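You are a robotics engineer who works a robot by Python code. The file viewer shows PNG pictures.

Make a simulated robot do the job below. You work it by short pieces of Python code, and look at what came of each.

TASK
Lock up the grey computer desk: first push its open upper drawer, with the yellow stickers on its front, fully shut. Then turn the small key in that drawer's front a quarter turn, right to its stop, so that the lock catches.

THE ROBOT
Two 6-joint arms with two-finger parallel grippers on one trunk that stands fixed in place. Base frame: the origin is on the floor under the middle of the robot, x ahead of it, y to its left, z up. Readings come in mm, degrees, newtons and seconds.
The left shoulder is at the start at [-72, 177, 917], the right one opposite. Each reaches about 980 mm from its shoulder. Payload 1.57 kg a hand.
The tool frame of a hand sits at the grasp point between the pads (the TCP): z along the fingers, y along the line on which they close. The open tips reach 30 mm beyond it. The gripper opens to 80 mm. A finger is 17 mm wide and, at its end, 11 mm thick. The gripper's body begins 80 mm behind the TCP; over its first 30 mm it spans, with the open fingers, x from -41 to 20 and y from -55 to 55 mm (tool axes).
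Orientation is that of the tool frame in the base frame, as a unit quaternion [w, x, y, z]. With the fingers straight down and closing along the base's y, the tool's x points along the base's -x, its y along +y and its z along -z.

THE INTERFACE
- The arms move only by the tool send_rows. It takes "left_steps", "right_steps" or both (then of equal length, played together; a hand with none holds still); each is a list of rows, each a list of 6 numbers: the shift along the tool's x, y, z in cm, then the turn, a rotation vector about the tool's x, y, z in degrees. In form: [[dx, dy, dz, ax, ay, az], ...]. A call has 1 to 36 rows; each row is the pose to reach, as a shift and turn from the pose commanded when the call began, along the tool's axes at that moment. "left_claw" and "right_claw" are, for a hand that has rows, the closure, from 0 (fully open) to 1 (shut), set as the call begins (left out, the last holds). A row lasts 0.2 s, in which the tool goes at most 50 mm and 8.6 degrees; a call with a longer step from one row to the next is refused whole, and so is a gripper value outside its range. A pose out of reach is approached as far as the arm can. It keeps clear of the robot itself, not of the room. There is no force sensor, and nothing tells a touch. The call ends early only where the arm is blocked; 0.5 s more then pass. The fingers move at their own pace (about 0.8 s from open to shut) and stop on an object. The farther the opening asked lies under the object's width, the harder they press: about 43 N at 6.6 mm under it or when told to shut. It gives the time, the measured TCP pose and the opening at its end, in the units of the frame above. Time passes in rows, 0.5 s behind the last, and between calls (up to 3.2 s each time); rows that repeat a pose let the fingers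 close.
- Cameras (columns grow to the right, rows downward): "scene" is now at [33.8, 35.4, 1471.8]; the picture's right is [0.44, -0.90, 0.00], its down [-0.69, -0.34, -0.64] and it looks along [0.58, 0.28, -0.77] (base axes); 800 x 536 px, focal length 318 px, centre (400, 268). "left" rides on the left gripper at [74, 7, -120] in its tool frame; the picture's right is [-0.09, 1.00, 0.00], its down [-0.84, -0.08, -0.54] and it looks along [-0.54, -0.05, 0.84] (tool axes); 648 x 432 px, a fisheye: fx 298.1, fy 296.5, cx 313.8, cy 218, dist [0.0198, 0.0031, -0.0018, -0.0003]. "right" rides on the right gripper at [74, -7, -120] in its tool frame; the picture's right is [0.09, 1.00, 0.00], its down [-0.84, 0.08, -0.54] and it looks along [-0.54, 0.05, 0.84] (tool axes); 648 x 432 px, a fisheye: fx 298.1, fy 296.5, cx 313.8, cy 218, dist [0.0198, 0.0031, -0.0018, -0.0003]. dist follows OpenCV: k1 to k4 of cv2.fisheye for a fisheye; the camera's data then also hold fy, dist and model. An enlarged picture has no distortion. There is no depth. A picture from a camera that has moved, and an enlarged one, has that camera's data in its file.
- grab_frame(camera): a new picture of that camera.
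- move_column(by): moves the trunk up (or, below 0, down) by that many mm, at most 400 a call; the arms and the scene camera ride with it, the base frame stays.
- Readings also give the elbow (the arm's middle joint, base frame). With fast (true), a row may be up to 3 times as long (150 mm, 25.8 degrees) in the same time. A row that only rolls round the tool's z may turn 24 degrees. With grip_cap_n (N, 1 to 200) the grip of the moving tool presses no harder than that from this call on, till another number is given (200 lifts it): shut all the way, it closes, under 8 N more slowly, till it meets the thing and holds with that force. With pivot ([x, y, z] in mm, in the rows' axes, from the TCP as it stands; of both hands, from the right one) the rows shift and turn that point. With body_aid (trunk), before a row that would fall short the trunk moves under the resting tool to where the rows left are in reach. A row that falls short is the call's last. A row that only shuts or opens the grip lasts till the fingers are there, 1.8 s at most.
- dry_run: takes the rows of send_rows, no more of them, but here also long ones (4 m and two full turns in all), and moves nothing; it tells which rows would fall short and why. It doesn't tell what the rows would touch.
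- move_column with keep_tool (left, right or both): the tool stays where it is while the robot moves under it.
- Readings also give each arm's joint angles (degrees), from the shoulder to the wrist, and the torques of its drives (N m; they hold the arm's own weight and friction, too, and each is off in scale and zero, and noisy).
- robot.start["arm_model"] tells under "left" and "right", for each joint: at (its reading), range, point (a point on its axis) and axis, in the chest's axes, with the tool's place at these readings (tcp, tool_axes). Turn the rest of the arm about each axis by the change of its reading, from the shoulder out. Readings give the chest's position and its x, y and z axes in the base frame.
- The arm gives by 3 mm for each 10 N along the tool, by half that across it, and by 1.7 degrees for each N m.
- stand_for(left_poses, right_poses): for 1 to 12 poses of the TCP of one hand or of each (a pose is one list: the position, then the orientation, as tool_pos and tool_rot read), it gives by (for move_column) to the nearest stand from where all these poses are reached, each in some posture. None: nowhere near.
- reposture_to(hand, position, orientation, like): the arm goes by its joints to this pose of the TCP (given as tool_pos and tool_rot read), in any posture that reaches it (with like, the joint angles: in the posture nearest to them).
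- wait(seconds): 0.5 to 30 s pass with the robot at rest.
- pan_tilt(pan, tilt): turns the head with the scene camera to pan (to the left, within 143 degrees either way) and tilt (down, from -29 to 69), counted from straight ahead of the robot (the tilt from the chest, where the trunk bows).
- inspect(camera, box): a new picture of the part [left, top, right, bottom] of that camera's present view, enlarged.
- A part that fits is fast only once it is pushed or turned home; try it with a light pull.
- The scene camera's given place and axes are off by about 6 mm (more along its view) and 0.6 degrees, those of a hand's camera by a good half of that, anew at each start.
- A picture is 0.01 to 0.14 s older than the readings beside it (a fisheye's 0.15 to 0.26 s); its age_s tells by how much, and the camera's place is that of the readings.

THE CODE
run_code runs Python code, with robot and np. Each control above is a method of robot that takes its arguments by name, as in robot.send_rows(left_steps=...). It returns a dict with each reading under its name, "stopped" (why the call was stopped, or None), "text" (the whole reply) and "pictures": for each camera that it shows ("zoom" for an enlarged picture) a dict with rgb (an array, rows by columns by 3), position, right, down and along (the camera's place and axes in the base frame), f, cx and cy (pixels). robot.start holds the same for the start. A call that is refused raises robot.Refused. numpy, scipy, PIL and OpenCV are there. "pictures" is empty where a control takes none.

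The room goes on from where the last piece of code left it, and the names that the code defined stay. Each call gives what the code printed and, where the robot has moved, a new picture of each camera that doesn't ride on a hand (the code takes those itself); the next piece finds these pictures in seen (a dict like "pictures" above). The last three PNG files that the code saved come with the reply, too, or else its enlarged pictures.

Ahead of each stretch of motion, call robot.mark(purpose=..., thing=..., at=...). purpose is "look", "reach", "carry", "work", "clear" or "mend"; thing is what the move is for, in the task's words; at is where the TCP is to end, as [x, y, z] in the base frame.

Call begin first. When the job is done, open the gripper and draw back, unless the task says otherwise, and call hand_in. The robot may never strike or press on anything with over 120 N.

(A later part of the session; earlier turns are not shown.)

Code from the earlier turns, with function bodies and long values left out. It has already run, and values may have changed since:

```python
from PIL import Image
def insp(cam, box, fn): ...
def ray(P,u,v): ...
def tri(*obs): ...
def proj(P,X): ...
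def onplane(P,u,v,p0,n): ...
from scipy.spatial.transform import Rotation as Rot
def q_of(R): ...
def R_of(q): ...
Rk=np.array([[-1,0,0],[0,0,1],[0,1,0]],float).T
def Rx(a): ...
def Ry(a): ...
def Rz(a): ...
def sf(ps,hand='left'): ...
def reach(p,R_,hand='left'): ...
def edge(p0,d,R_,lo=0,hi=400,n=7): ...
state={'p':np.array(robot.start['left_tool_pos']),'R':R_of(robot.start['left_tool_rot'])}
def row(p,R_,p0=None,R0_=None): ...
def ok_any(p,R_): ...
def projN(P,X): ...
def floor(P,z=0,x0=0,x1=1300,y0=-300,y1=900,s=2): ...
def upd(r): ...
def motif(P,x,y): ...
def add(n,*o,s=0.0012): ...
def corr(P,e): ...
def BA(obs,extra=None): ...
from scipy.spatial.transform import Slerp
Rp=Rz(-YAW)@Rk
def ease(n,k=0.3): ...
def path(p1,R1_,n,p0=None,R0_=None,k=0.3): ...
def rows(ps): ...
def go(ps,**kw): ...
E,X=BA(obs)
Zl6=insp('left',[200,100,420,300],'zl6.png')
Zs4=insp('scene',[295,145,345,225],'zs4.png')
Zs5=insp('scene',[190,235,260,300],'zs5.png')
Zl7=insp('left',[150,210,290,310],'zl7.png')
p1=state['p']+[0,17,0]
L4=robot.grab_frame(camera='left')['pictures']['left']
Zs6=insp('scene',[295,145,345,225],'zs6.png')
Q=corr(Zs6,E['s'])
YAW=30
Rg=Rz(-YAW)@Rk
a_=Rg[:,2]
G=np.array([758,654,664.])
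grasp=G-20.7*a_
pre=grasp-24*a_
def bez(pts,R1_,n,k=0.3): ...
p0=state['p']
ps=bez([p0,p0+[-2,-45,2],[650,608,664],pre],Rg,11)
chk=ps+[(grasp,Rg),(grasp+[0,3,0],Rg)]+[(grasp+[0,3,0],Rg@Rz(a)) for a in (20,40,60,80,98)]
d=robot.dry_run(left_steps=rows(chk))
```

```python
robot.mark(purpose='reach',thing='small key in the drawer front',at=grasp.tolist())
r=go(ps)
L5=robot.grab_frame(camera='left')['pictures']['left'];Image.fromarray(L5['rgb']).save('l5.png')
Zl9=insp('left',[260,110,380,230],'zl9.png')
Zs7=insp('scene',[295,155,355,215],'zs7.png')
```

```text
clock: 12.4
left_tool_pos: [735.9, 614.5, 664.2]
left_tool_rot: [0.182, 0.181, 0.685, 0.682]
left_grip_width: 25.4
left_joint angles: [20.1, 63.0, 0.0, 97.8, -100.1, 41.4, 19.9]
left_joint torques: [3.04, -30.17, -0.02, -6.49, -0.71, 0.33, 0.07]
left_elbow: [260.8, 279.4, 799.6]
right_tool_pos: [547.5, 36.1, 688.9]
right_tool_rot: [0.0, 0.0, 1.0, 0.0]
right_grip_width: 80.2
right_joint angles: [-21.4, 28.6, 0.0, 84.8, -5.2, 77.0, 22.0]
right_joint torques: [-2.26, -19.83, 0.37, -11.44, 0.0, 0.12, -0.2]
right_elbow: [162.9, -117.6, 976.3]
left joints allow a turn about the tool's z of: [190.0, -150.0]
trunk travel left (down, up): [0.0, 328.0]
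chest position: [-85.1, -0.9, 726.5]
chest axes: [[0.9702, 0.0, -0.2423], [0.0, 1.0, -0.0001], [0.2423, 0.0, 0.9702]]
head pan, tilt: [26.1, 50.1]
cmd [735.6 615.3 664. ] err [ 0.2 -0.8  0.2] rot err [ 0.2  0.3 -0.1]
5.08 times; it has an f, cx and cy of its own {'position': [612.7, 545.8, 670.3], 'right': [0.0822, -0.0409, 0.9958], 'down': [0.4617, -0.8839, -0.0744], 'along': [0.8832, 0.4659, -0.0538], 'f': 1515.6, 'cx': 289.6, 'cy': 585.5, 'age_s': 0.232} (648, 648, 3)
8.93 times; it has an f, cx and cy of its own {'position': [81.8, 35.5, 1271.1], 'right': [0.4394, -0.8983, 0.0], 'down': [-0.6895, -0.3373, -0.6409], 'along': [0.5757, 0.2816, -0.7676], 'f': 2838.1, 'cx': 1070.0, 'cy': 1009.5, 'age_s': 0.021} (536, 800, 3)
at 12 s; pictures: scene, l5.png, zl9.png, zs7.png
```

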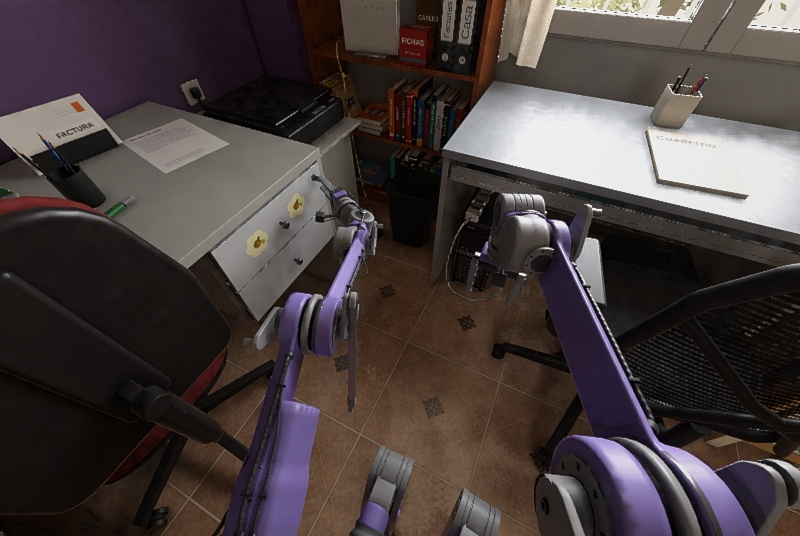

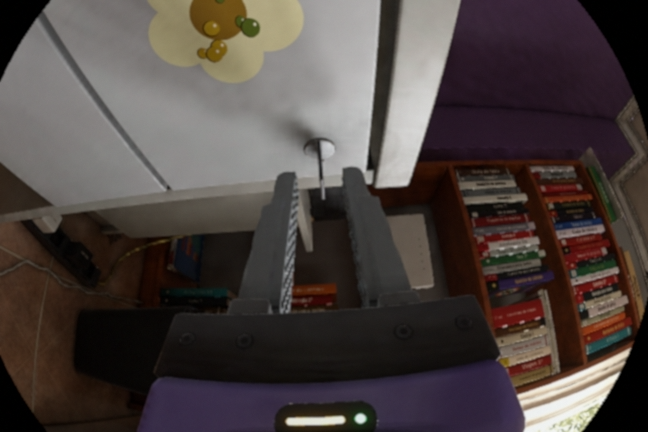

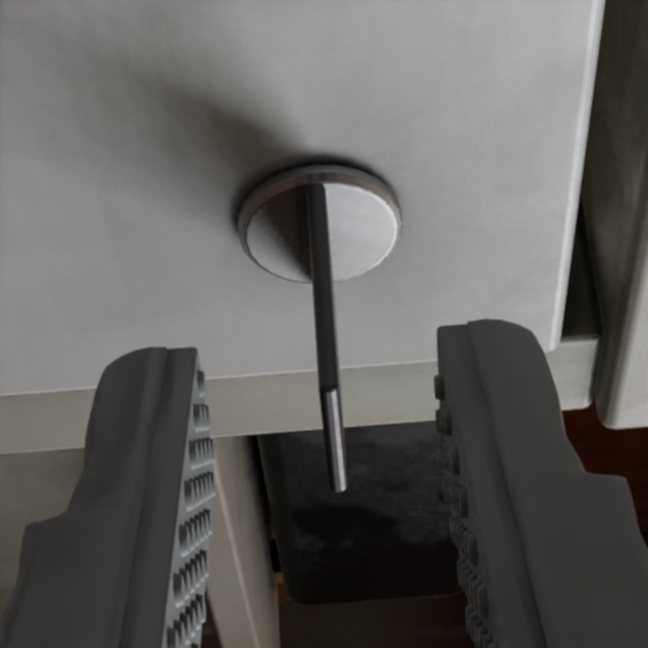

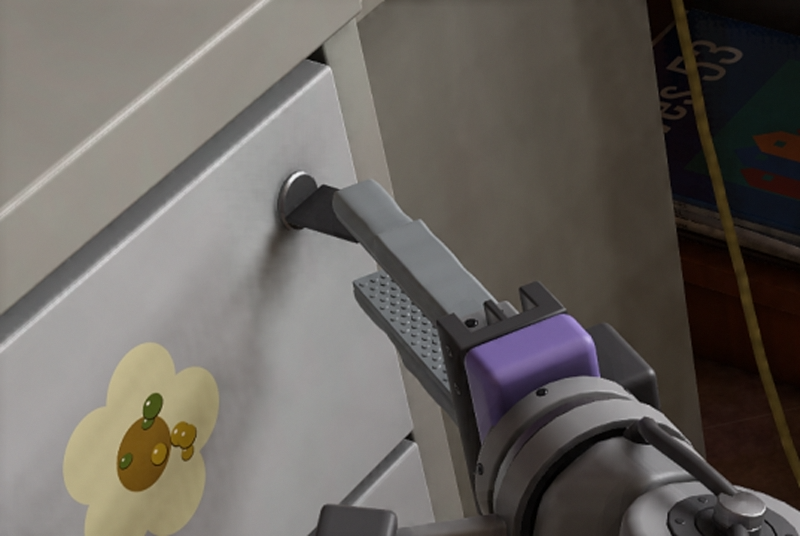

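```python
rr=state['r'];pm=np.array(rr['left_tool_pos']);Rm=R_of(rr['left_tool_rot'])
T=lambda v:pm+Rm@np.array(v,float)
for e in (np.zeros(6),E['l']):
    Q=corr(Zl9,e)
    print('finger corners pred',proj(Q,T([7,-13.5,30])),proj(Q,T([7,13.5,30])),'obs (197,347) (437,326)')
Q=corr(Zs7,E['s'])
print('scene pred',proj(Q,T([7,-13.5,30])),proj(Q,T([-7,-13.5,30])),'obs (353,283) (381,270)')
zl=T([0,-13.5,30])[2]
f1=onplane(Q,353,283,[0,0,zl],[0,0,1]);f2=onplane(Q,381,270,[0,0,zl],[0,0,1])
off=T([0,-13.5,30])-(f1+f2)/2
print('finger in scene',f1,f2,'off',off)
for zk in (664,665):
    print(zk,'base',onplane(Q,285,218,[0,0,zk+1],[0,0,1])+off,onplane(Q,322,185,[0,0,zk+1],[0,0,1])+off)
    Q6=corr(Zs6,E['s'])
    print('   tip',onplane(Q6,402,250,[0,0,zk+1],[0,0,1])+off,onplane(Q6,427,223,[0,0,zk+1],[0,0,1])+off)
for e in (np.zeros(6),E['l']):
    Q9=corr(Zl9,e);Q6=dict(corr(Zl6,e));Q6['position']=Q6['position']+[0,7.6,0]
    print('left tri: base near',tri((Q9,317,184),(Q6,400,501)),'tip near',tri((Q9,329,388),(Q6,408,585)),'tip far',tri((Q9,339,490),(Q6,409,601)))
    Qs=dict(Q);Qs['position']=Q['position']+off
    Qt=dict(corr(Zs6,E['s']));Qt['position']=Qt['position']+off
    print('left+scene',tri((Q9,317,184),(Qs,285,218)),tri((Q9,329,388),(Qt,402,250)),tri((Q9,339,490),(Qt,427,223)))
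```

```text
finger corners pred [170.8 359.6] [421.3 337.9] obs (197,347) (437,326)
finger corners pred [206.8 378.8] [439.9 358.6] obs (197,347) (437,326)
scene pred [360.7 278.3] [395.6 265.1] obs (353,283) (381,270)
finger in scene [741.1 644.8 650.6] [752.  640.1 650.6] off [ 4.2 -2.   0. ]
664 base [751.8 673.8 665. ] [774.7 673.7 665. ]
   tip [751.2 640.9 665. ] [774.8 642.7 665. ]
665 base [750.7 672.7 666. ] [773.5 672.6 666. ]
   tip [750.1 639.9 666. ] [773.7 641.7 666. ]
left tri: base near (array([762.4, 683.2, 667.6]), [0.46282597202159126, 0.4628259720214447]) tip near (array([762. , 650.8, 667.7]), [0.6904737642781812, 0.6904737642781077]) tip far (array([785.2, 650.6, 667.8]), [0.8622512063588094, 0.8622512063587057])
left+scene (array([749.2, 671.1, 667.4]), [0.0929190101358005, 0.09291901013591544]) (array([748.5, 639.9, 667.1]), [1.1148240776150025, 1.1148240776150726]) (array([772.4, 641.7, 667. ]), [0.9302357086200428, 0.9302357086199516])
left tri: base near (array([749.4, 676.2, 665.1]), [0.44330323932935867, 0.4433032393295078]) tip near (array([748.4, 643.9, 665.2]), [0.6596215374023897, 0.6596215374024109]) tip far (array([771.1, 643.5, 665.3]), [0.8255912530275059, 0.8255912530271147])
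left+scene (array([751.2, 675.5, 664.6]), [1.6694438478796436, 1.669443847879783]) (array([751.5, 643.7, 664.1]), [1.9172869298486688, 1.9172869298486126]) (array([775.6, 644.9, 664.1]), [1.160181092512716, 1.1601810925125595])
at 12 s; pictures: none, as the robot has not moved
```

```python
G=np.array([761.5,653.5,664.3])
grasp=G-20.9*a_
print(grasp)
robot.mark(purpose='reach',thing='small key in the drawer front',at=grasp.tolist())
r=go(path(grasp,Rg,4,k=0.4))
Zl10=insp('left',[260,110,380,230],'zl10.png')
err=np.array(r['left_tool_pos'])-grasp
if np.linalg.norm(err)<3.5:
    r=go([(grasp,Rg)],left_claw=1.0,grip_cap_n=20)
Zl11=insp('left',[260,110,380,230],'zl11.png')
Zs8=insp('scene',[295,155,355,215],'zs8.png')
```

```text
[751.  635.4 664.3]
clock: 13.4
left_tool_pos: [750.7, 635.1, 664.3]
left_tool_rot: [0.182, 0.181, 0.685, 0.682]
left_grip_width: 25.4
left_joint angles: [21.2, 70.4, 0.0, 89.7, -100.3, 40.3, 20.2]
left_joint torques: [3.75, -31.6, -0.1, -6.81, -0.67, 0.32, 0.06]
left_elbow: [264.8, 292.7, 757.3]
right_tool_pos: [547.5, 36.1, 688.9]
right_tool_rot: [0.0, 0.0, 1.0, 0.0]
right_grip_width: 80.2
right_joint angles: [-21.4, 28.6, 0.0, 84.8, -5.2, 77.0, 22.0]
right_joint torques: [-1.34, -20.28, -0.17, -10.83, 0.04, 0.19, -0.17]
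right_elbow: [162.9, -117.6, 976.3]
left joints allow a turn about the tool's z of: [190.0, -150.0]
trunk travel left (down, up): [0.0, 328.0]
chest position: [-85.1, -0.8, 726.5]
chest axes: [[0.9702, -0.0001, -0.2423], [0.0, 1.0, -0.0001], [0.2423, 0.0001, 0.9702]]
head pan, tilt: [26.1, 50.1]
cmd [751.  635.4 664.3] err [-0.3 -0.3  0. ] rot err [ 0.2  0.3 -0.1]
5.08 times; it has an f, cx and cy of its own {'position': [627.1, 567.6, 671.7], 'right': [0.0808, -0.0406, 0.9959], 'down': [0.4586, -0.8856, -0.0734], 'along': [0.885, 0.4626, -0.0529], 'f': 1515.6, 'cx': 289.6, 'cy': 585.5, 'age_s': 0.211} (648, 648, 3)
clock: 15.4
left_tool_pos: [750.6, 634.7, 664.9]
left_tool_rot: [0.184, 0.184, 0.682, 0.683]
left_grip_width: 2.4
left_joint angles: [21.3, 69.8, 0.0, 90.5, -101.0, 39.7, 20.7]
left_joint torques: [3.46, -30.2, -0.06, -6.18, -0.24, 0.03, 0.01]
left_elbow: [264.1, 294.0, 758.9]
right_tool_pos: [547.3, 36.0, 689.0]
right_tool_rot: [0.0, 0.0, 1.0, 0.0]
right_grip_width: 80.2
right_joint angles: [-21.4, 28.6, 0.0, 84.8, -5.2, 77.0, 22.0]
right_joint torques: [-1.83, -20.66, -0.22, -10.99, 0.05, 0.18, -0.14]
right_elbow: [162.9, -117.6, 976.3]
left joints allow a turn about the tool's z of: [190.0, -150.0]
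trunk travel left (down, up): [0.0, 328.0]
chest position: [-85.3, -1.0, 726.5]
chest axes: [[0.9703, 0.0, -0.2421], [0.0, 1.0, 0.0002], [0.2421, -0.0002, 0.9703]]
head pan, tilt: [26.1, 50.1]
cmd [751.  635.4 664.3] err [-0.4 -0.7  0.6] rot err [-0.1 -0.2  0. ]
5.08 times; it has an f, cx and cy of its own {'position': [626.1, 569.5, 671.6], 'right': [0.0798, -0.0453, 0.9958], 'down': [0.4509, -0.8893, -0.0766], 'along': [0.889, 0.4551, -0.0506], 'f': 1515.6, 'cx': 289.6, 'cy': 585.5, 'age_s': 0.235} (648, 648, 3)
8.93 times; it has an f, cx and cy of its own {'position': [81.5, 35.2, 1271.2], 'right': [0.4395, -0.8983, -0.0001], 'down': [-0.6893, -0.3372, -0.6412], 'along': [0.5759, 0.2818, -0.7674], 'f': 2838.1, 'cx': 1070.0, 'cy': 1009.5, 'age_s': 0.024} (536, 800, 3)
at 15 s; pictures: scene, zl10.png, zl11.png, zs8.png
```

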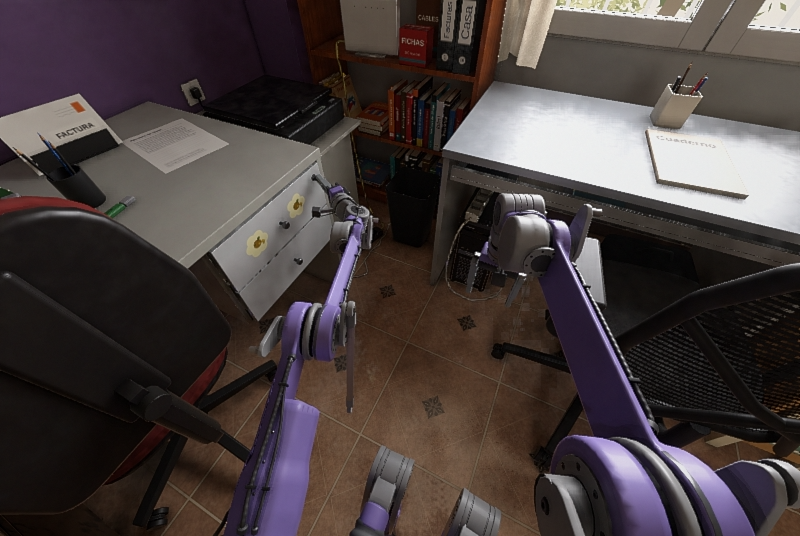

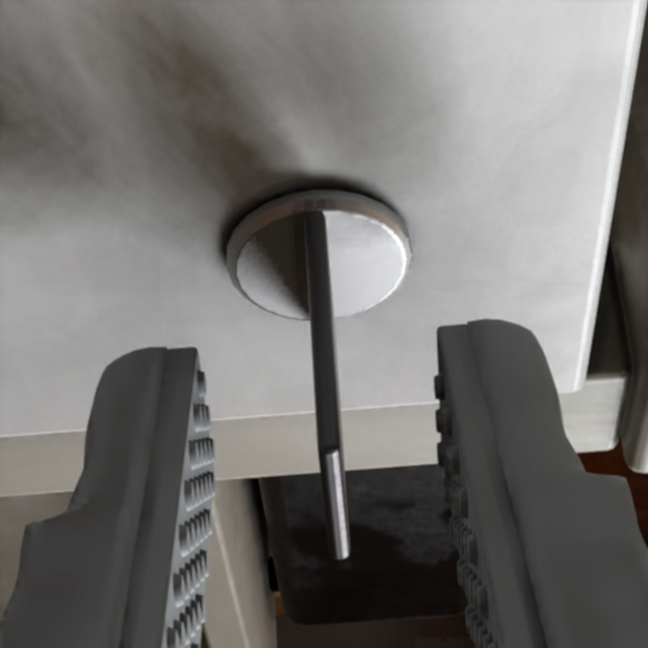

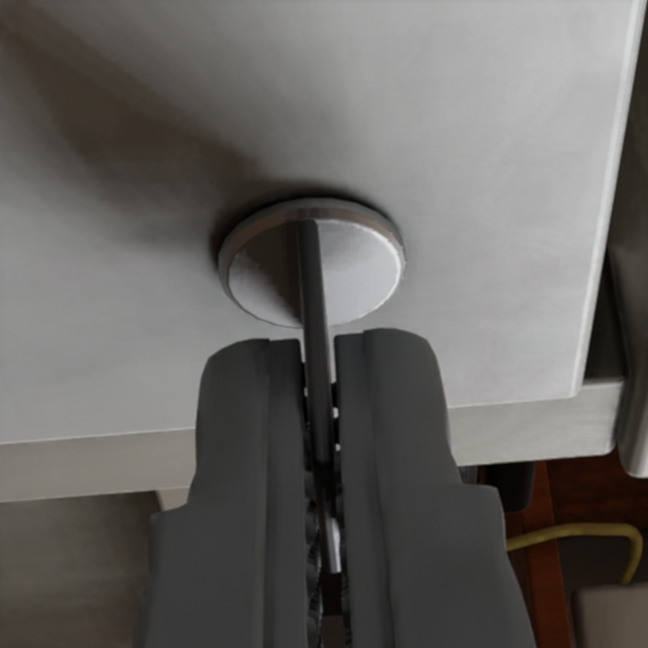

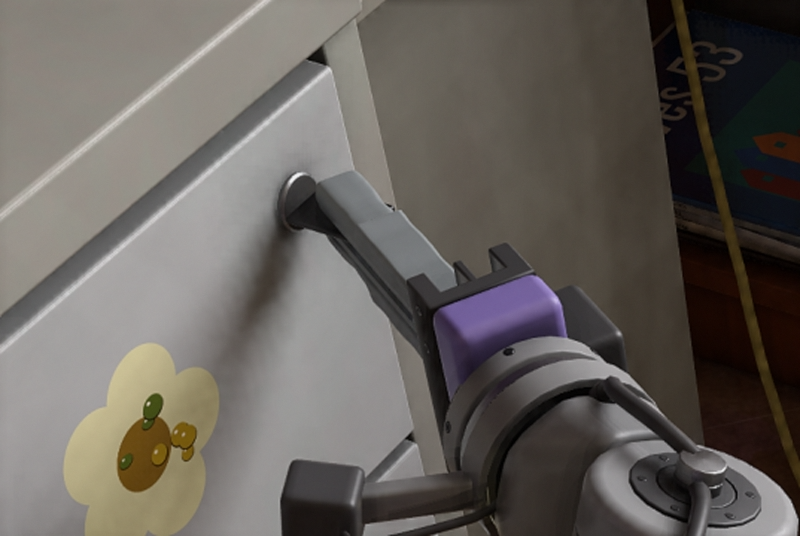

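```python
robot.mark(purpose='work',thing='small key: quarter turn to its stop',at=(grasp+[0,1.5,0]).tolist())
pt=grasp+[-0.3,1.5,0.3]
ps=[(grasp+(pt-grasp)*min(1,(i+1)/2),Rg@Rz(a)) for i,a in enumerate((2,7,13,18,21))]
r=go(ps)
Zl12=insp('left',[260,110,380,230],'zl12.png')
Zs9=insp('scene',[295,155,355,215],'zs9.png')
```

```text
clock: 16.8
left_tool_pos: [750.4, 636.1, 665.0]
left_tool_rot: [0.063, 0.3, 0.64, 0.704]
left_grip_width: 8.6
left_joint angles: [21.4, 69.7, 0.0, 90.7, -101.0, 39.7, 0.6]
left_joint torques: [6.23, -29.87, -0.07, -6.02, -0.68, 0.92, -0.63]
left_elbow: [262.3, 294.8, 762.6]
right_tool_pos: [547.4, 35.9, 689.0]
right_tool_rot: [0.0, 0.0, 1.0, 0.0]
right_grip_width: 80.2
right_joint angles: [-21.4, 28.6, 0.0, 84.8, -5.2, 77.0, 22.0]
right_joint torques: [-2.05, -20.83, -0.23, -10.49, 0.02, 0.1, -0.21]
right_elbow: [162.9, -117.6, 976.3]
left joints allow a turn about the tool's z of: [170.0, -170.0]
trunk travel left (down, up): [0.0, 328.0]
chest position: [-85.3, -1.1, 726.5]
chest axes: [[0.9702, 0.0001, -0.2421], [0.0, 1.0, 0.0003], [0.2421, -0.0003, 0.9702]]
head pan, tilt: [26.1, 50.1]
cmd [750.8 636.9 664.6] err [-0.4 -0.8  0.4] rot err [-0.1 -0.2 -1. ]
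5.08 times; it has an f, cx and cy of its own {'position': [631.2, 565.0, 696.7], 'right': [0.3709, -0.2145, 0.9036], 'down': [0.3846, -0.8502, -0.3597], 'along': [0.8453, 0.4809, -0.2328], 'f': 1515.6, 'cx': 289.6, 'cy': 585.5, 'age_s': 0.228} (648, 648, 3)
8.93 times; it has an f, cx and cy of its own {'position': [81.6, 35.1, 1271.2], 'right': [0.4394, -0.8983, -0.0002], 'down': [-0.6894, -0.3371, -0.6412], 'along': [0.5759, 0.2819, -0.7674], 'f': 2838.1, 'cx': 1070.0, 'cy': 1009.5, 'age_s': 0.051} (536, 800, 3)
at 17 s; pictures: scene, zl12.png, zs9.png
```

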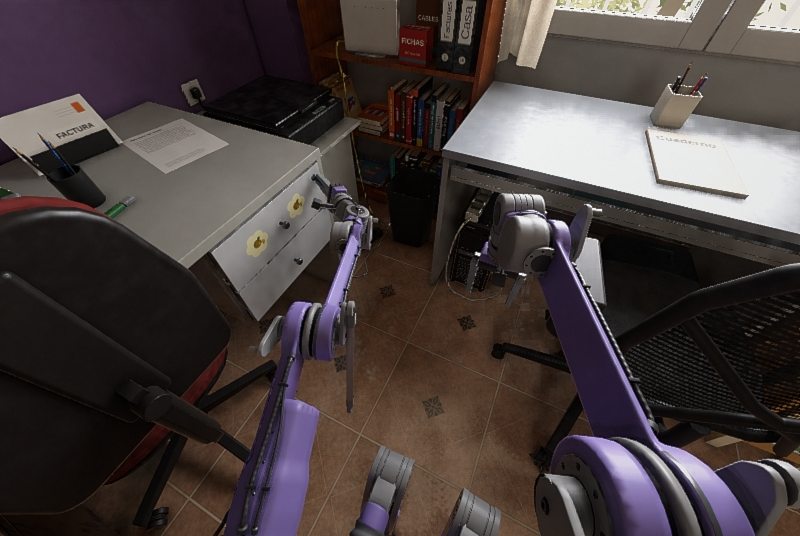

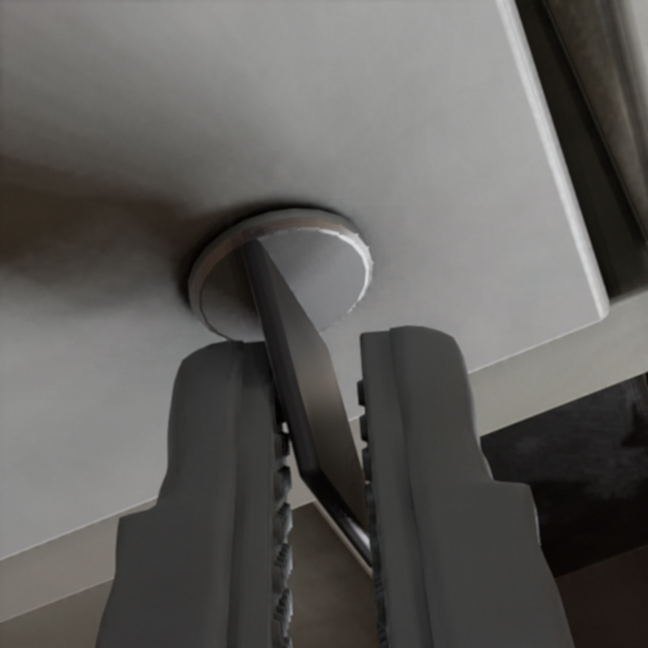

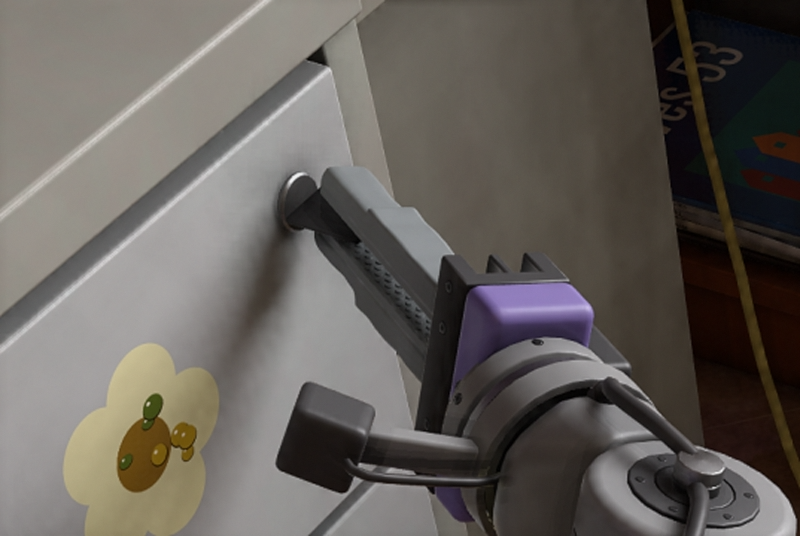

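```python
ps=[(pt,Rg@Rz(a)) for a in (18,11,3,-5,-12,-18,-21)]
r=go(ps)
Zl13=insp('left',[260,110,380,230],'zl13.png')
Zs10=insp('scene',[295,155,355,215],'zs10.png')
```

```text
clock: 18.8
left_tool_pos: [749.4, 636.2, 664.6]
left_tool_rot: [0.303, 0.057, 0.698, 0.646]
left_grip_width: 6.0
left_joint angles: [21.3, 70.7, 0.0, 90.3, -102.2, 40.4, 42.1]
left_joint torques: [3.24, -30.12, -0.15, -6.73, 0.17, 0.26, 0.22]
left_elbow: [264.4, 294.7, 756.8]
right_tool_pos: [547.4, 36.0, 688.9]
right_tool_rot: [0.0, 0.0, 1.0, 0.0]
right_grip_width: 80.2
right_joint angles: [-21.4, 28.6, 0.0, 84.8, -5.2, 77.0, 22.0]
right_joint torques: [-1.98, -20.22, 0.08, -11.15, 0.03, 0.15, -0.19]
right_elbow: [162.9, -117.6, 976.3]
left joints allow a turn about the tool's z of: [210.0, -130.0]
trunk travel left (down, up): [0.0, 328.0]
chest position: [-85.2, -1.0, 726.5]
chest axes: [[0.9702, 0.0, -0.2422], [0.0, 1.0, 0.0001], [0.2422, -0.0001, 0.9702]]
head pan, tilt: [26.1, 50.1]
cmd [750.8 636.9 664.6] err [-1.4 -0.7  0. ] rot err [-1.1 -0.2  0.5]
5.08 times; it has an f, cx and cy of its own {'position': [628.3, 568.3, 644.7], 'right': [-0.2365, 0.1162, 0.9646], 'down': [0.4303, -0.8776, 0.2112], 'along': [0.8711, 0.4651, 0.1576], 'f': 1515.6, 'cx': 289.6, 'cy': 585.5, 'age_s': 0.219} (648, 648, 3)
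8.93 times; it has an f, cx and cy of its own {'position': [81.7, 35.3, 1271.2], 'right': [0.4395, -0.8983, -0.0001], 'down': [-0.6894, -0.3372, -0.6411], 'along': [0.5758, 0.2818, -0.7675], 'f': 2838.1, 'cx': 1070.0, 'cy': 1009.5, 'age_s': 0.041} (536, 800, 3)
at 19 s; pictures: scene, zl13.png, zs10.png
```

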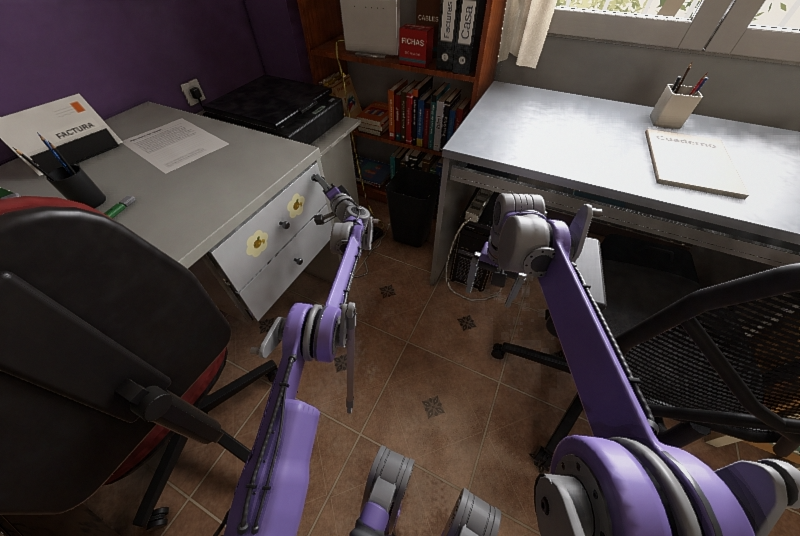

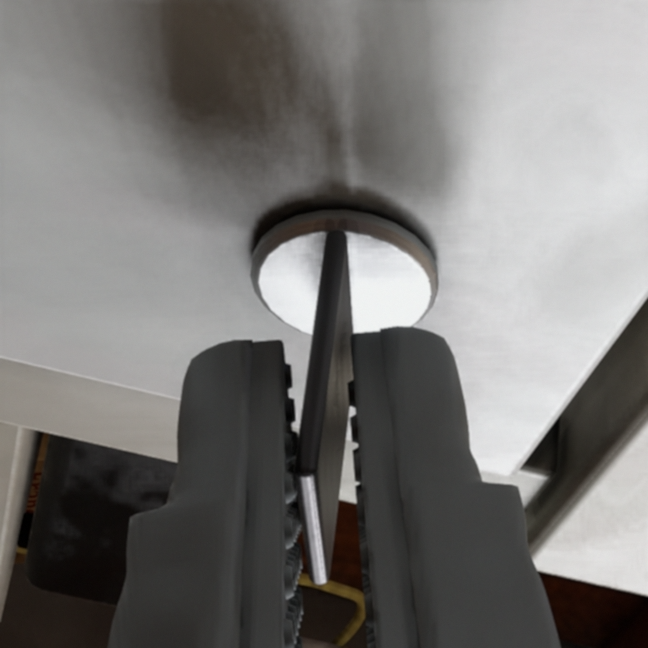

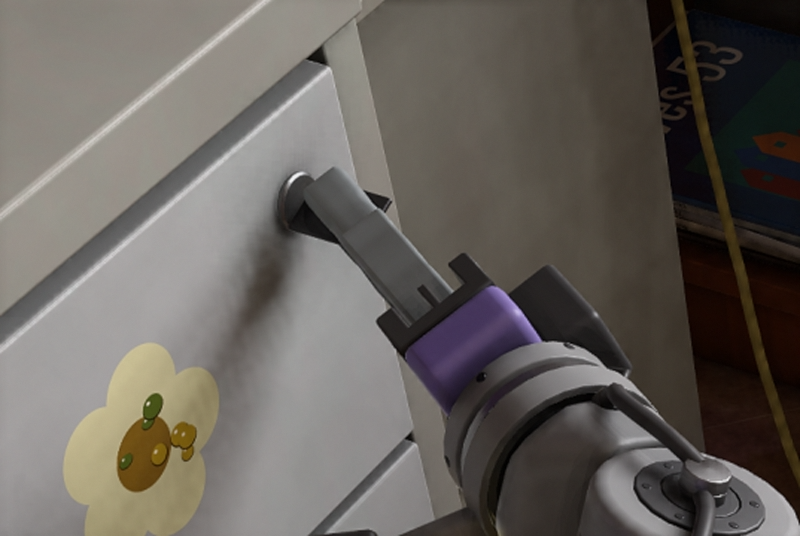

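```python
ps=[(pt,Rg@Rz(a)) for a in (-24,-31,-40,-49,-58,-67,-75,-82,-88,-92,-95)]
r=go(ps)
Zl14=insp('left',[260,110,380,230],'zl14.png')
Zs11=insp('scene',[295,155,355,215],'zs11.png')
```

```text
clock: 21.7
left_tool_pos: [749.6, 635.0, 664.8]
left_tool_rot: [0.623, -0.377, 0.597, 0.337]
left_grip_width: 13.8
left_joint angles: [21.1, 70.7, 0.0, 89.6, -100.6, 40.9, 114.4]
left_joint torques: [5.68, -30.88, 0.09, -6.95, -0.25, -0.27, 0.62]
left_elbow: [265.6, 293.9, 757.8]
right_tool_pos: [547.4, 35.9, 689.0]
right_tool_rot: [0.0, 0.0, 1.0, 0.0]
right_grip_width: 80.2
right_joint angles: [-21.4, 28.6, 0.0, 84.8, -5.2, 77.0, 22.0]
right_joint torques: [-1.4, -20.69, 0.44, -10.93, 0.06, 0.17, -0.14]
right_elbow: [162.9, -117.6, 976.3]
left joints allow a turn about the tool's z of: [280.0, -50.0]
trunk travel left (down, up): [0.0, 328.0]
chest position: [-85.3, -1.1, 726.5]
chest axes: [[0.9702, 0.0001, -0.2421], [0.0, 1.0, 0.0003], [0.2421, -0.0003, 0.9702]]
head pan, tilt: [26.1, 50.1]
cmd [750.8 636.9 664.6] err [-1.1 -1.9  0.2] rot err [-0.7 -0.2  1.1]
5.08 times; it has an f, cx and cy of its own {'position': [688.4, 531.7, 592.2], 'right': [-0.8729, 0.4873, 0.0218], 'down': [-0.2497, -0.4846, 0.8384], 'along': [0.4192, 0.7264, 0.5446], 'f': 1515.6, 'cx': 289.6, 'cy': 585.5, 'age_s': 0.205} (648, 648, 3)
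8.93 times; it has an f, cx and cy of its own {'position': [81.6, 35.0, 1271.2], 'right': [0.4395, -0.8983, -0.0002], 'down': [-0.6894, -0.3371, -0.6412], 'along': [0.5759, 0.2819, -0.7674], 'f': 2838.1, 'cx': 1070.0, 'cy': 1009.5, 'age_s': 0.028} (536, 800, 3)
at 22 s; pictures: scene, zl14.png, zs11.png
```

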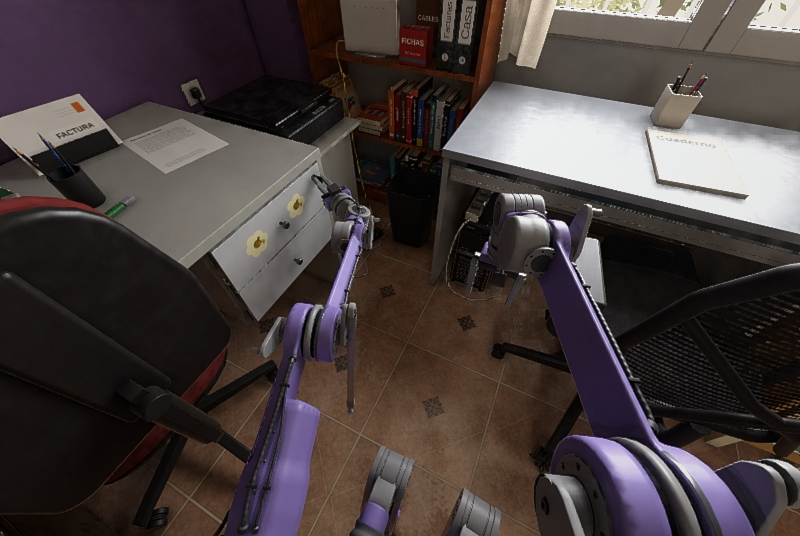

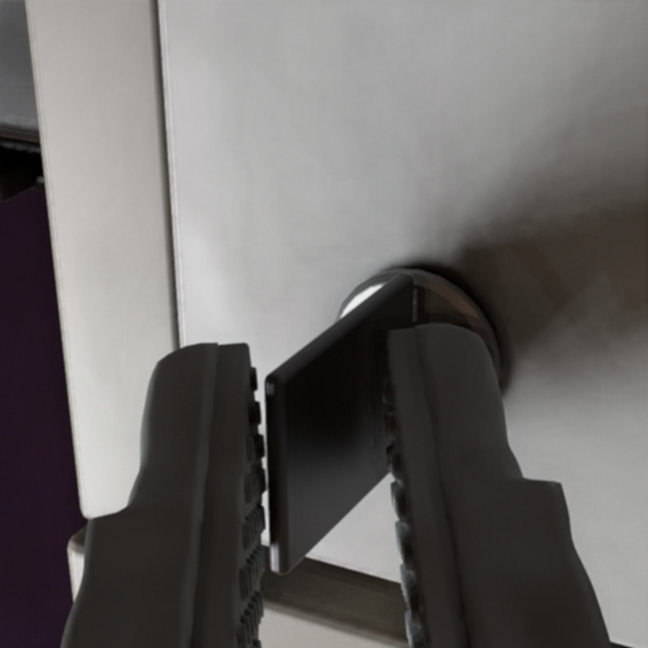

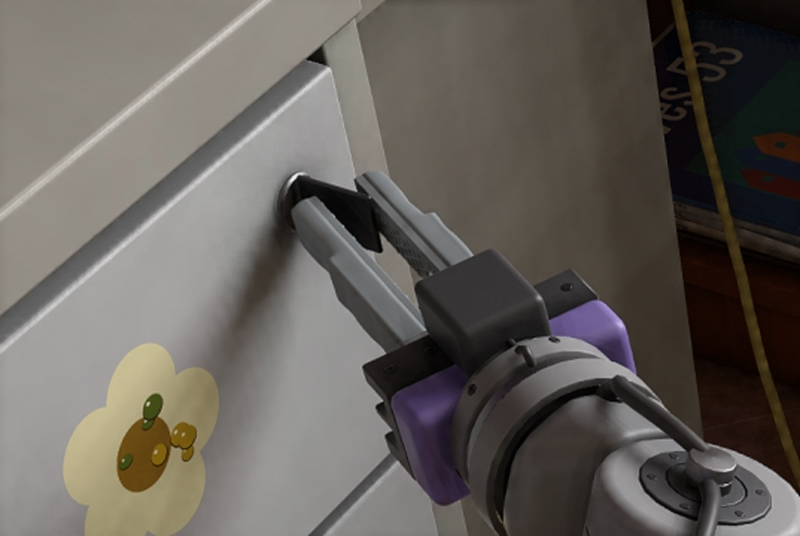

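```python
def ang(Q,a,b,y=642.5):
    A=onplane(Q,*a,[0,y,0],[0,1,0]);B=onplane(Q,*b,[0,y,0],[0,1,0]);d=B-A
    return A,B,round(float(np.degrees(np.arctan2(d[2],d[0]))),1),round(float(np.linalg.norm(d)),1)
print('now, hand cam',ang(corr(Zl14,E['l']),(274,380),(279,571)))
print('now, scene',ang(corr(Zs11,E['s']),(381,250),(373,198)))
print('before, hand cam',ang(corr(Zl10,E['l']),(332,452),(342,557)))
print('before, scene',ang(corr(Zs6,E['s']),(402,250),(427,223)))
print('drawer top edge',ang(corr(Zl14,E['l']),(158,5),(178,340),677))
Zl15=insp('left',[290,150,360,230],'zl15.png')
Zs12=insp('scene',[308,168,332,188],'zs12.png')
```

```text
now, hand cam (array([757.3, 642.5, 651.3]), array([757.4, 642.5, 674.4]), 89.8, 23.1)
now, scene (array([757.2, 642.5, 655.5]), array([759.1, 642.5, 676.5]), 84.8, 21.0)
before, hand cam (array([741.3, 642.5, 666.4]), array([763.1, 642.5, 666.3]), -0.3, 21.8)
before, scene (array([746.5, 642.5, 665.4]), array([768.1, 642.5, 667.2]), 4.7, 21.7)
drawer top edge (array([791.8, 677. , 624.9]), array([792.1, 677. , 667.7]), 89.5, 42.8)
7.89 times; it has an f, cx and cy of its own {'position': [688.4, 531.7, 592.2], 'right': [-0.8729, 0.4873, 0.0218], 'down': [-0.2497, -0.4846, 0.8384], 'along': [0.4192, 0.7264, 0.5446], 'f': 2350.8, 'cx': 233.0, 'cy': 552.3, 'age_s': 0.205} (648, 648, 3)
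16.00 times; it has an f, cx and cy of its own {'position': [81.6, 35.0, 1271.2], 'right': [0.4395, -0.8983, -0.0002], 'down': [-0.6894, -0.3371, -0.6412], 'along': [0.5759, 0.2819, -0.7674], 'f': 5083.2, 'cx': 1680.0, 'cy': 1708.0, 'age_s': 0.028} (536, 800, 3)
at 22 s; pictures: zl15.png, zs12.png
```

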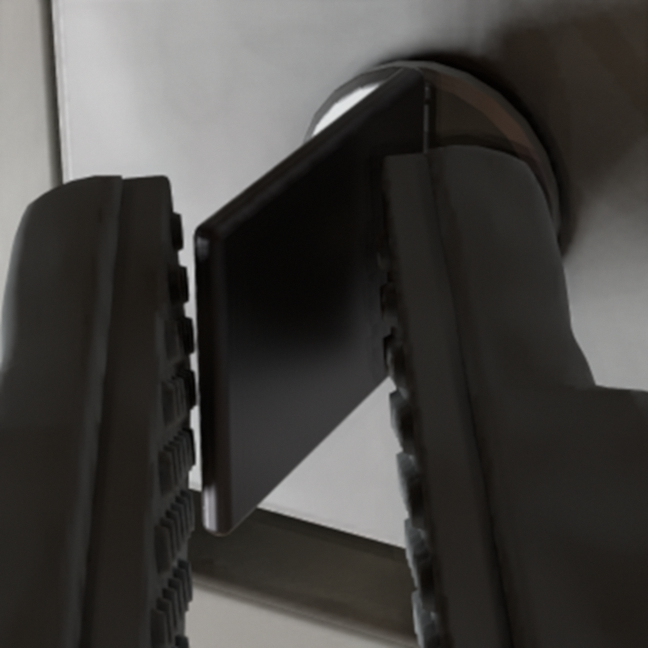

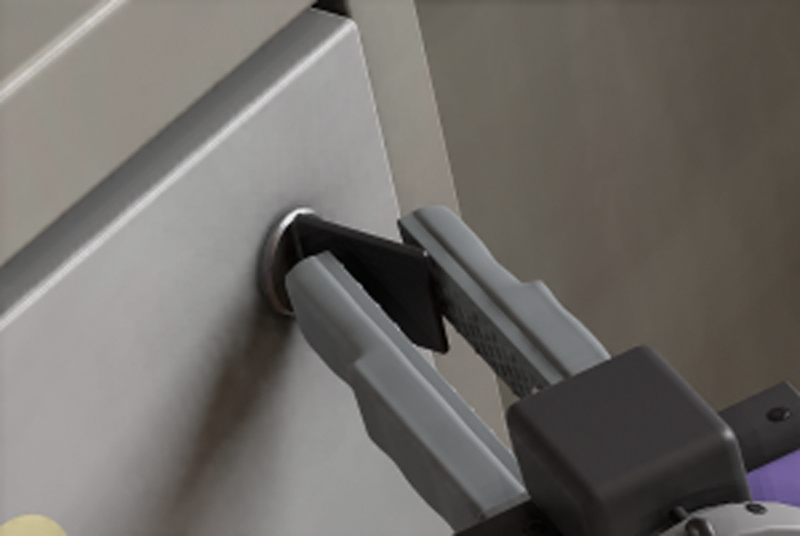

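```python
Re=Rg@Rz(-95)
p1=pt-48*a_
p2=p1-100*a_+np.array([-20,0,15])
print(robot.dry_run(left_steps=rows([(p1,Re),(p2,Re)]))['text'])
robot.mark(purpose='clear',thing='small key in the drawer front',at=p2.tolist())
r=go([(pt+[0,-1.5,0],Re)],left_claw=0.71)
if r['left_grip_width']>20:
    r=go(path(p1,Re,4,k=0.4))
    Zl16=insp('left',[260,90,380,210],'zl16.png')
    r=go(path(p2,Re,6,k=0.35),left_claw=0.0,grip_cap_n=200)
L6=robot.grab_frame(camera='left')['pictures']['left'];Image.fromarray(L6['rgb']).save('l6.png')
Zs13=insp('scene',[295,145,345,225],'zs13.png')
```

```text
every row is in reach
clock: 22.5
left_tool_pos: [749.4, 635.5, 664.8]
left_tool_rot: [0.628, -0.38, 0.596, 0.326]
left_grip_width: 22.8
left_joint angles: [21.3, 69.8, 0.0, 90.5, -100.9, 40.1, 115.6]
left_joint torques: [3.62, -31.5, -0.01, -6.69, -0.66, 0.35, 0.08]
left_elbow: [266.2, 294.5, 760.4]
right_tool_pos: [547.5, 36.1, 688.9]
right_tool_rot: [0.0, 0.0, 1.0, 0.0]
right_grip_width: 80.2
right_joint angles: [-21.4, 28.6, 0.0, 84.8, -5.2, 77.0, 22.0]
right_joint torques: [-1.75, -20.46, 0.02, -10.65, 0.0, 0.17, -0.1]
right_elbow: [162.9, -117.6, 976.3]
left joints allow a turn about the tool's z of: [280.0, -50.0]
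trunk travel left (down, up): [0.0, 328.0]
chest position: [-85.2, -0.9, 726.5]
chest axes: [[0.9702, 0.0, -0.2422], [0.0, 1.0, 0.0], [0.2422, 0.0, 0.9702]]
head pan, tilt: [26.1, 50.1]
cmd [750.8 635.4 664.6] err [-1.4  0.1  0.2] rot err [ 0.  -0.1 -0.1]
clock: 23.8
left_tool_pos: [724.9, 594.0, 664.0]
left_tool_rot: [0.628, -0.38, 0.596, 0.326]
left_grip_width: 22.8
left_joint angles: [18.9, 59.0, 0.0, 102.4, -100.4, 42.4, 115.0]
left_joint torques: [2.85, -28.94, -0.1, -6.25, -0.52, 0.55, -0.02]
left_elbow: [256.3, 272.2, 822.4]
right_tool_pos: [547.5, 36.1, 688.9]
right_tool_rot: [0.0, 0.0, 1.0, 0.0]
right_grip_width: 80.2
right_joint angles: [-21.4, 28.6, 0.0, 84.8, -5.2, 77.0, 22.0]
right_joint torques: [-1.4, -20.76, 0.49, -10.85, -0.08, 0.15, -0.22]
right_elbow: [162.9, -117.6, 976.3]
left joints allow a turn about the tool's z of: [280.0, -50.0]
trunk travel left (down, up): [0.0, 328.0]
chest position: [-85.2, -0.9, 726.5]
chest axes: [[0.9702, 0.0, -0.2423], [0.0, 1.0, 0.0], [0.2423, 0.0, 0.9702]]
head pan, tilt: [26.1, 50.1]
cmd [726.8 595.3 664.6] err [-1.9 -1.3 -0.6] rot err [ 0.  -0.1 -0.1]
4.94 times; it has an f, cx and cy of its own {'position': [664.9, 490.5, 590.5], 'right': [-0.8664, 0.4993, 0.005], 'down': [-0.2678, -0.4732, 0.8393], 'along': [0.4213, 0.7259, 0.5437], 'f': 1474.0, 'cx': 290.0, 'cy': 687.3, 'age_s': 0.212} (648, 648, 3)
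clock: 25.4
left_tool_pos: [653.9, 508.9, 677.6]
left_tool_rot: [0.627, -0.38, 0.596, 0.327]
left_grip_width: 79.8
left_joint angles: [13.6, 42.0, 0.0, 118.1, -99.5, 47.6, 113.7]
left_joint torques: [1.86, -24.94, -0.22, -5.69, -0.61, 0.54, -0.02]
left_elbow: [223.6, 226.7, 914.0]
right_tool_pos: [547.4, 36.1, 688.9]
right_tool_rot: [0.0, 0.0, 1.0, 0.0]
right_grip_width: 80.2
right_joint angles: [-21.4, 28.6, 0.0, 84.8, -5.2, 77.0, 22.0]
right_joint torques: [-1.45, -20.63, -0.08, -10.63, 0.07, 0.13, -0.08]
right_elbow: [162.9, -117.6, 976.3]
left joints allow a turn about the tool's z of: [280.0, -50.0]
trunk travel left (down, up): [0.0, 328.0]
chest position: [-85.2, -0.9, 726.5]
chest axes: [[0.9702, 0.0, -0.2422], [0.0, 1.0, 0.0], [0.2422, 0.0, 0.9702]]
head pan, tilt: [26.1, 50.1]
cmd [656.8 508.7 679.6] err [-2.9  0.2 -2. ] rot err [-0.1 -0.   0. ]
6.70 times; it has an f, cx and cy of its own {'position': [81.7, 35.4, 1271.1], 'right': [0.4395, -0.8983, 0.0], 'down': [-0.6894, -0.3373, -0.641], 'along': [0.5758, 0.2817, -0.7675], 'f': 2128.6, 'cx': 936.0, 'cy': 824.1, 'age_s': 0.043} (536, 800, 3)
at 25 s; pictures: scene, zl16.png, l6.png, zs13.png
```

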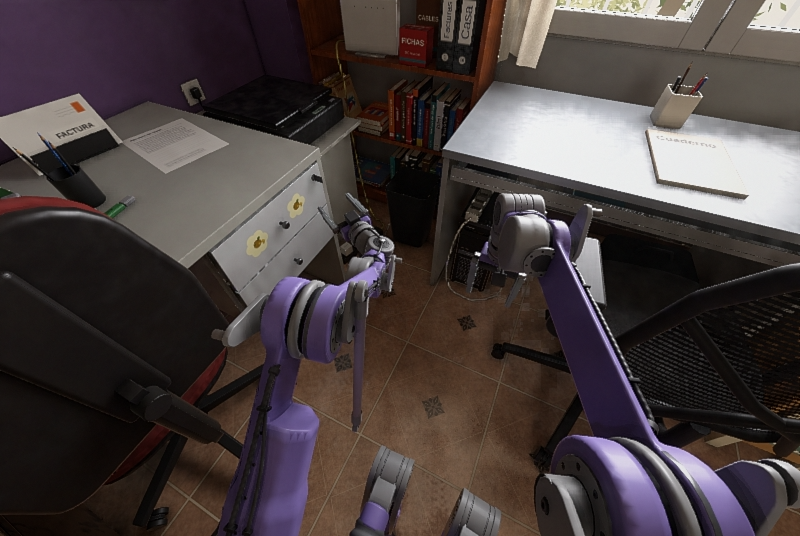

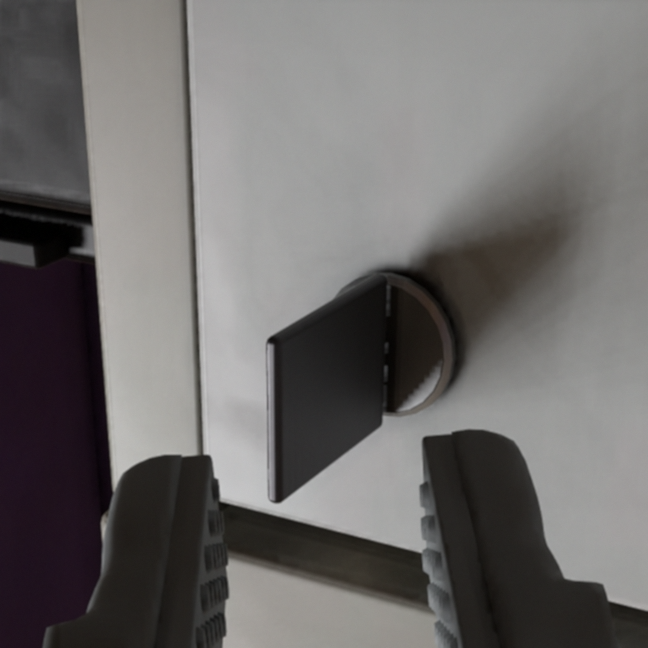

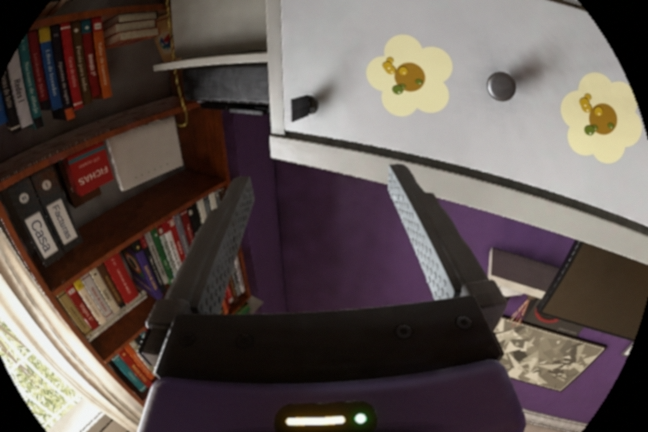

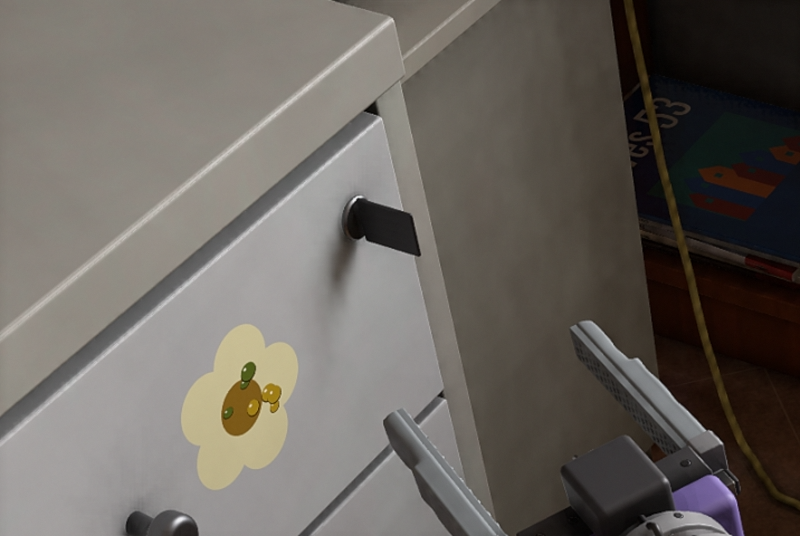

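```python
print('released key',ang(corr(Zl16,E['l']),(272,343),(275,498)))
print('drawer side edge',ang(corr(Zl16,E['l']),(188,5),(203,450),677))
print('front corner now',onplane(corr(Zs13,E['s']),381,118,[794,0,0],[1,0,0]),'when pressed home',onplane(corr(Zs6,E['s']),380,119,[794,0,0],[1,0,0]))
```

```text
released key (array([759.2, 642.5, 651.6]), array([759. , 642.5, 674.2]), 90.5, 22.6)
drawer side edge (array([793.3, 677. , 617.3]), array([793.8, 677. , 687.9]), 89.6, 70.6)
front corner now [794.  680.5 698.8] when pressed home [794.  680.5 699. ]
at 25 s; pictures: none, as the robot has not moved
```

Request:
hand_in()

```text
Handed in.
```

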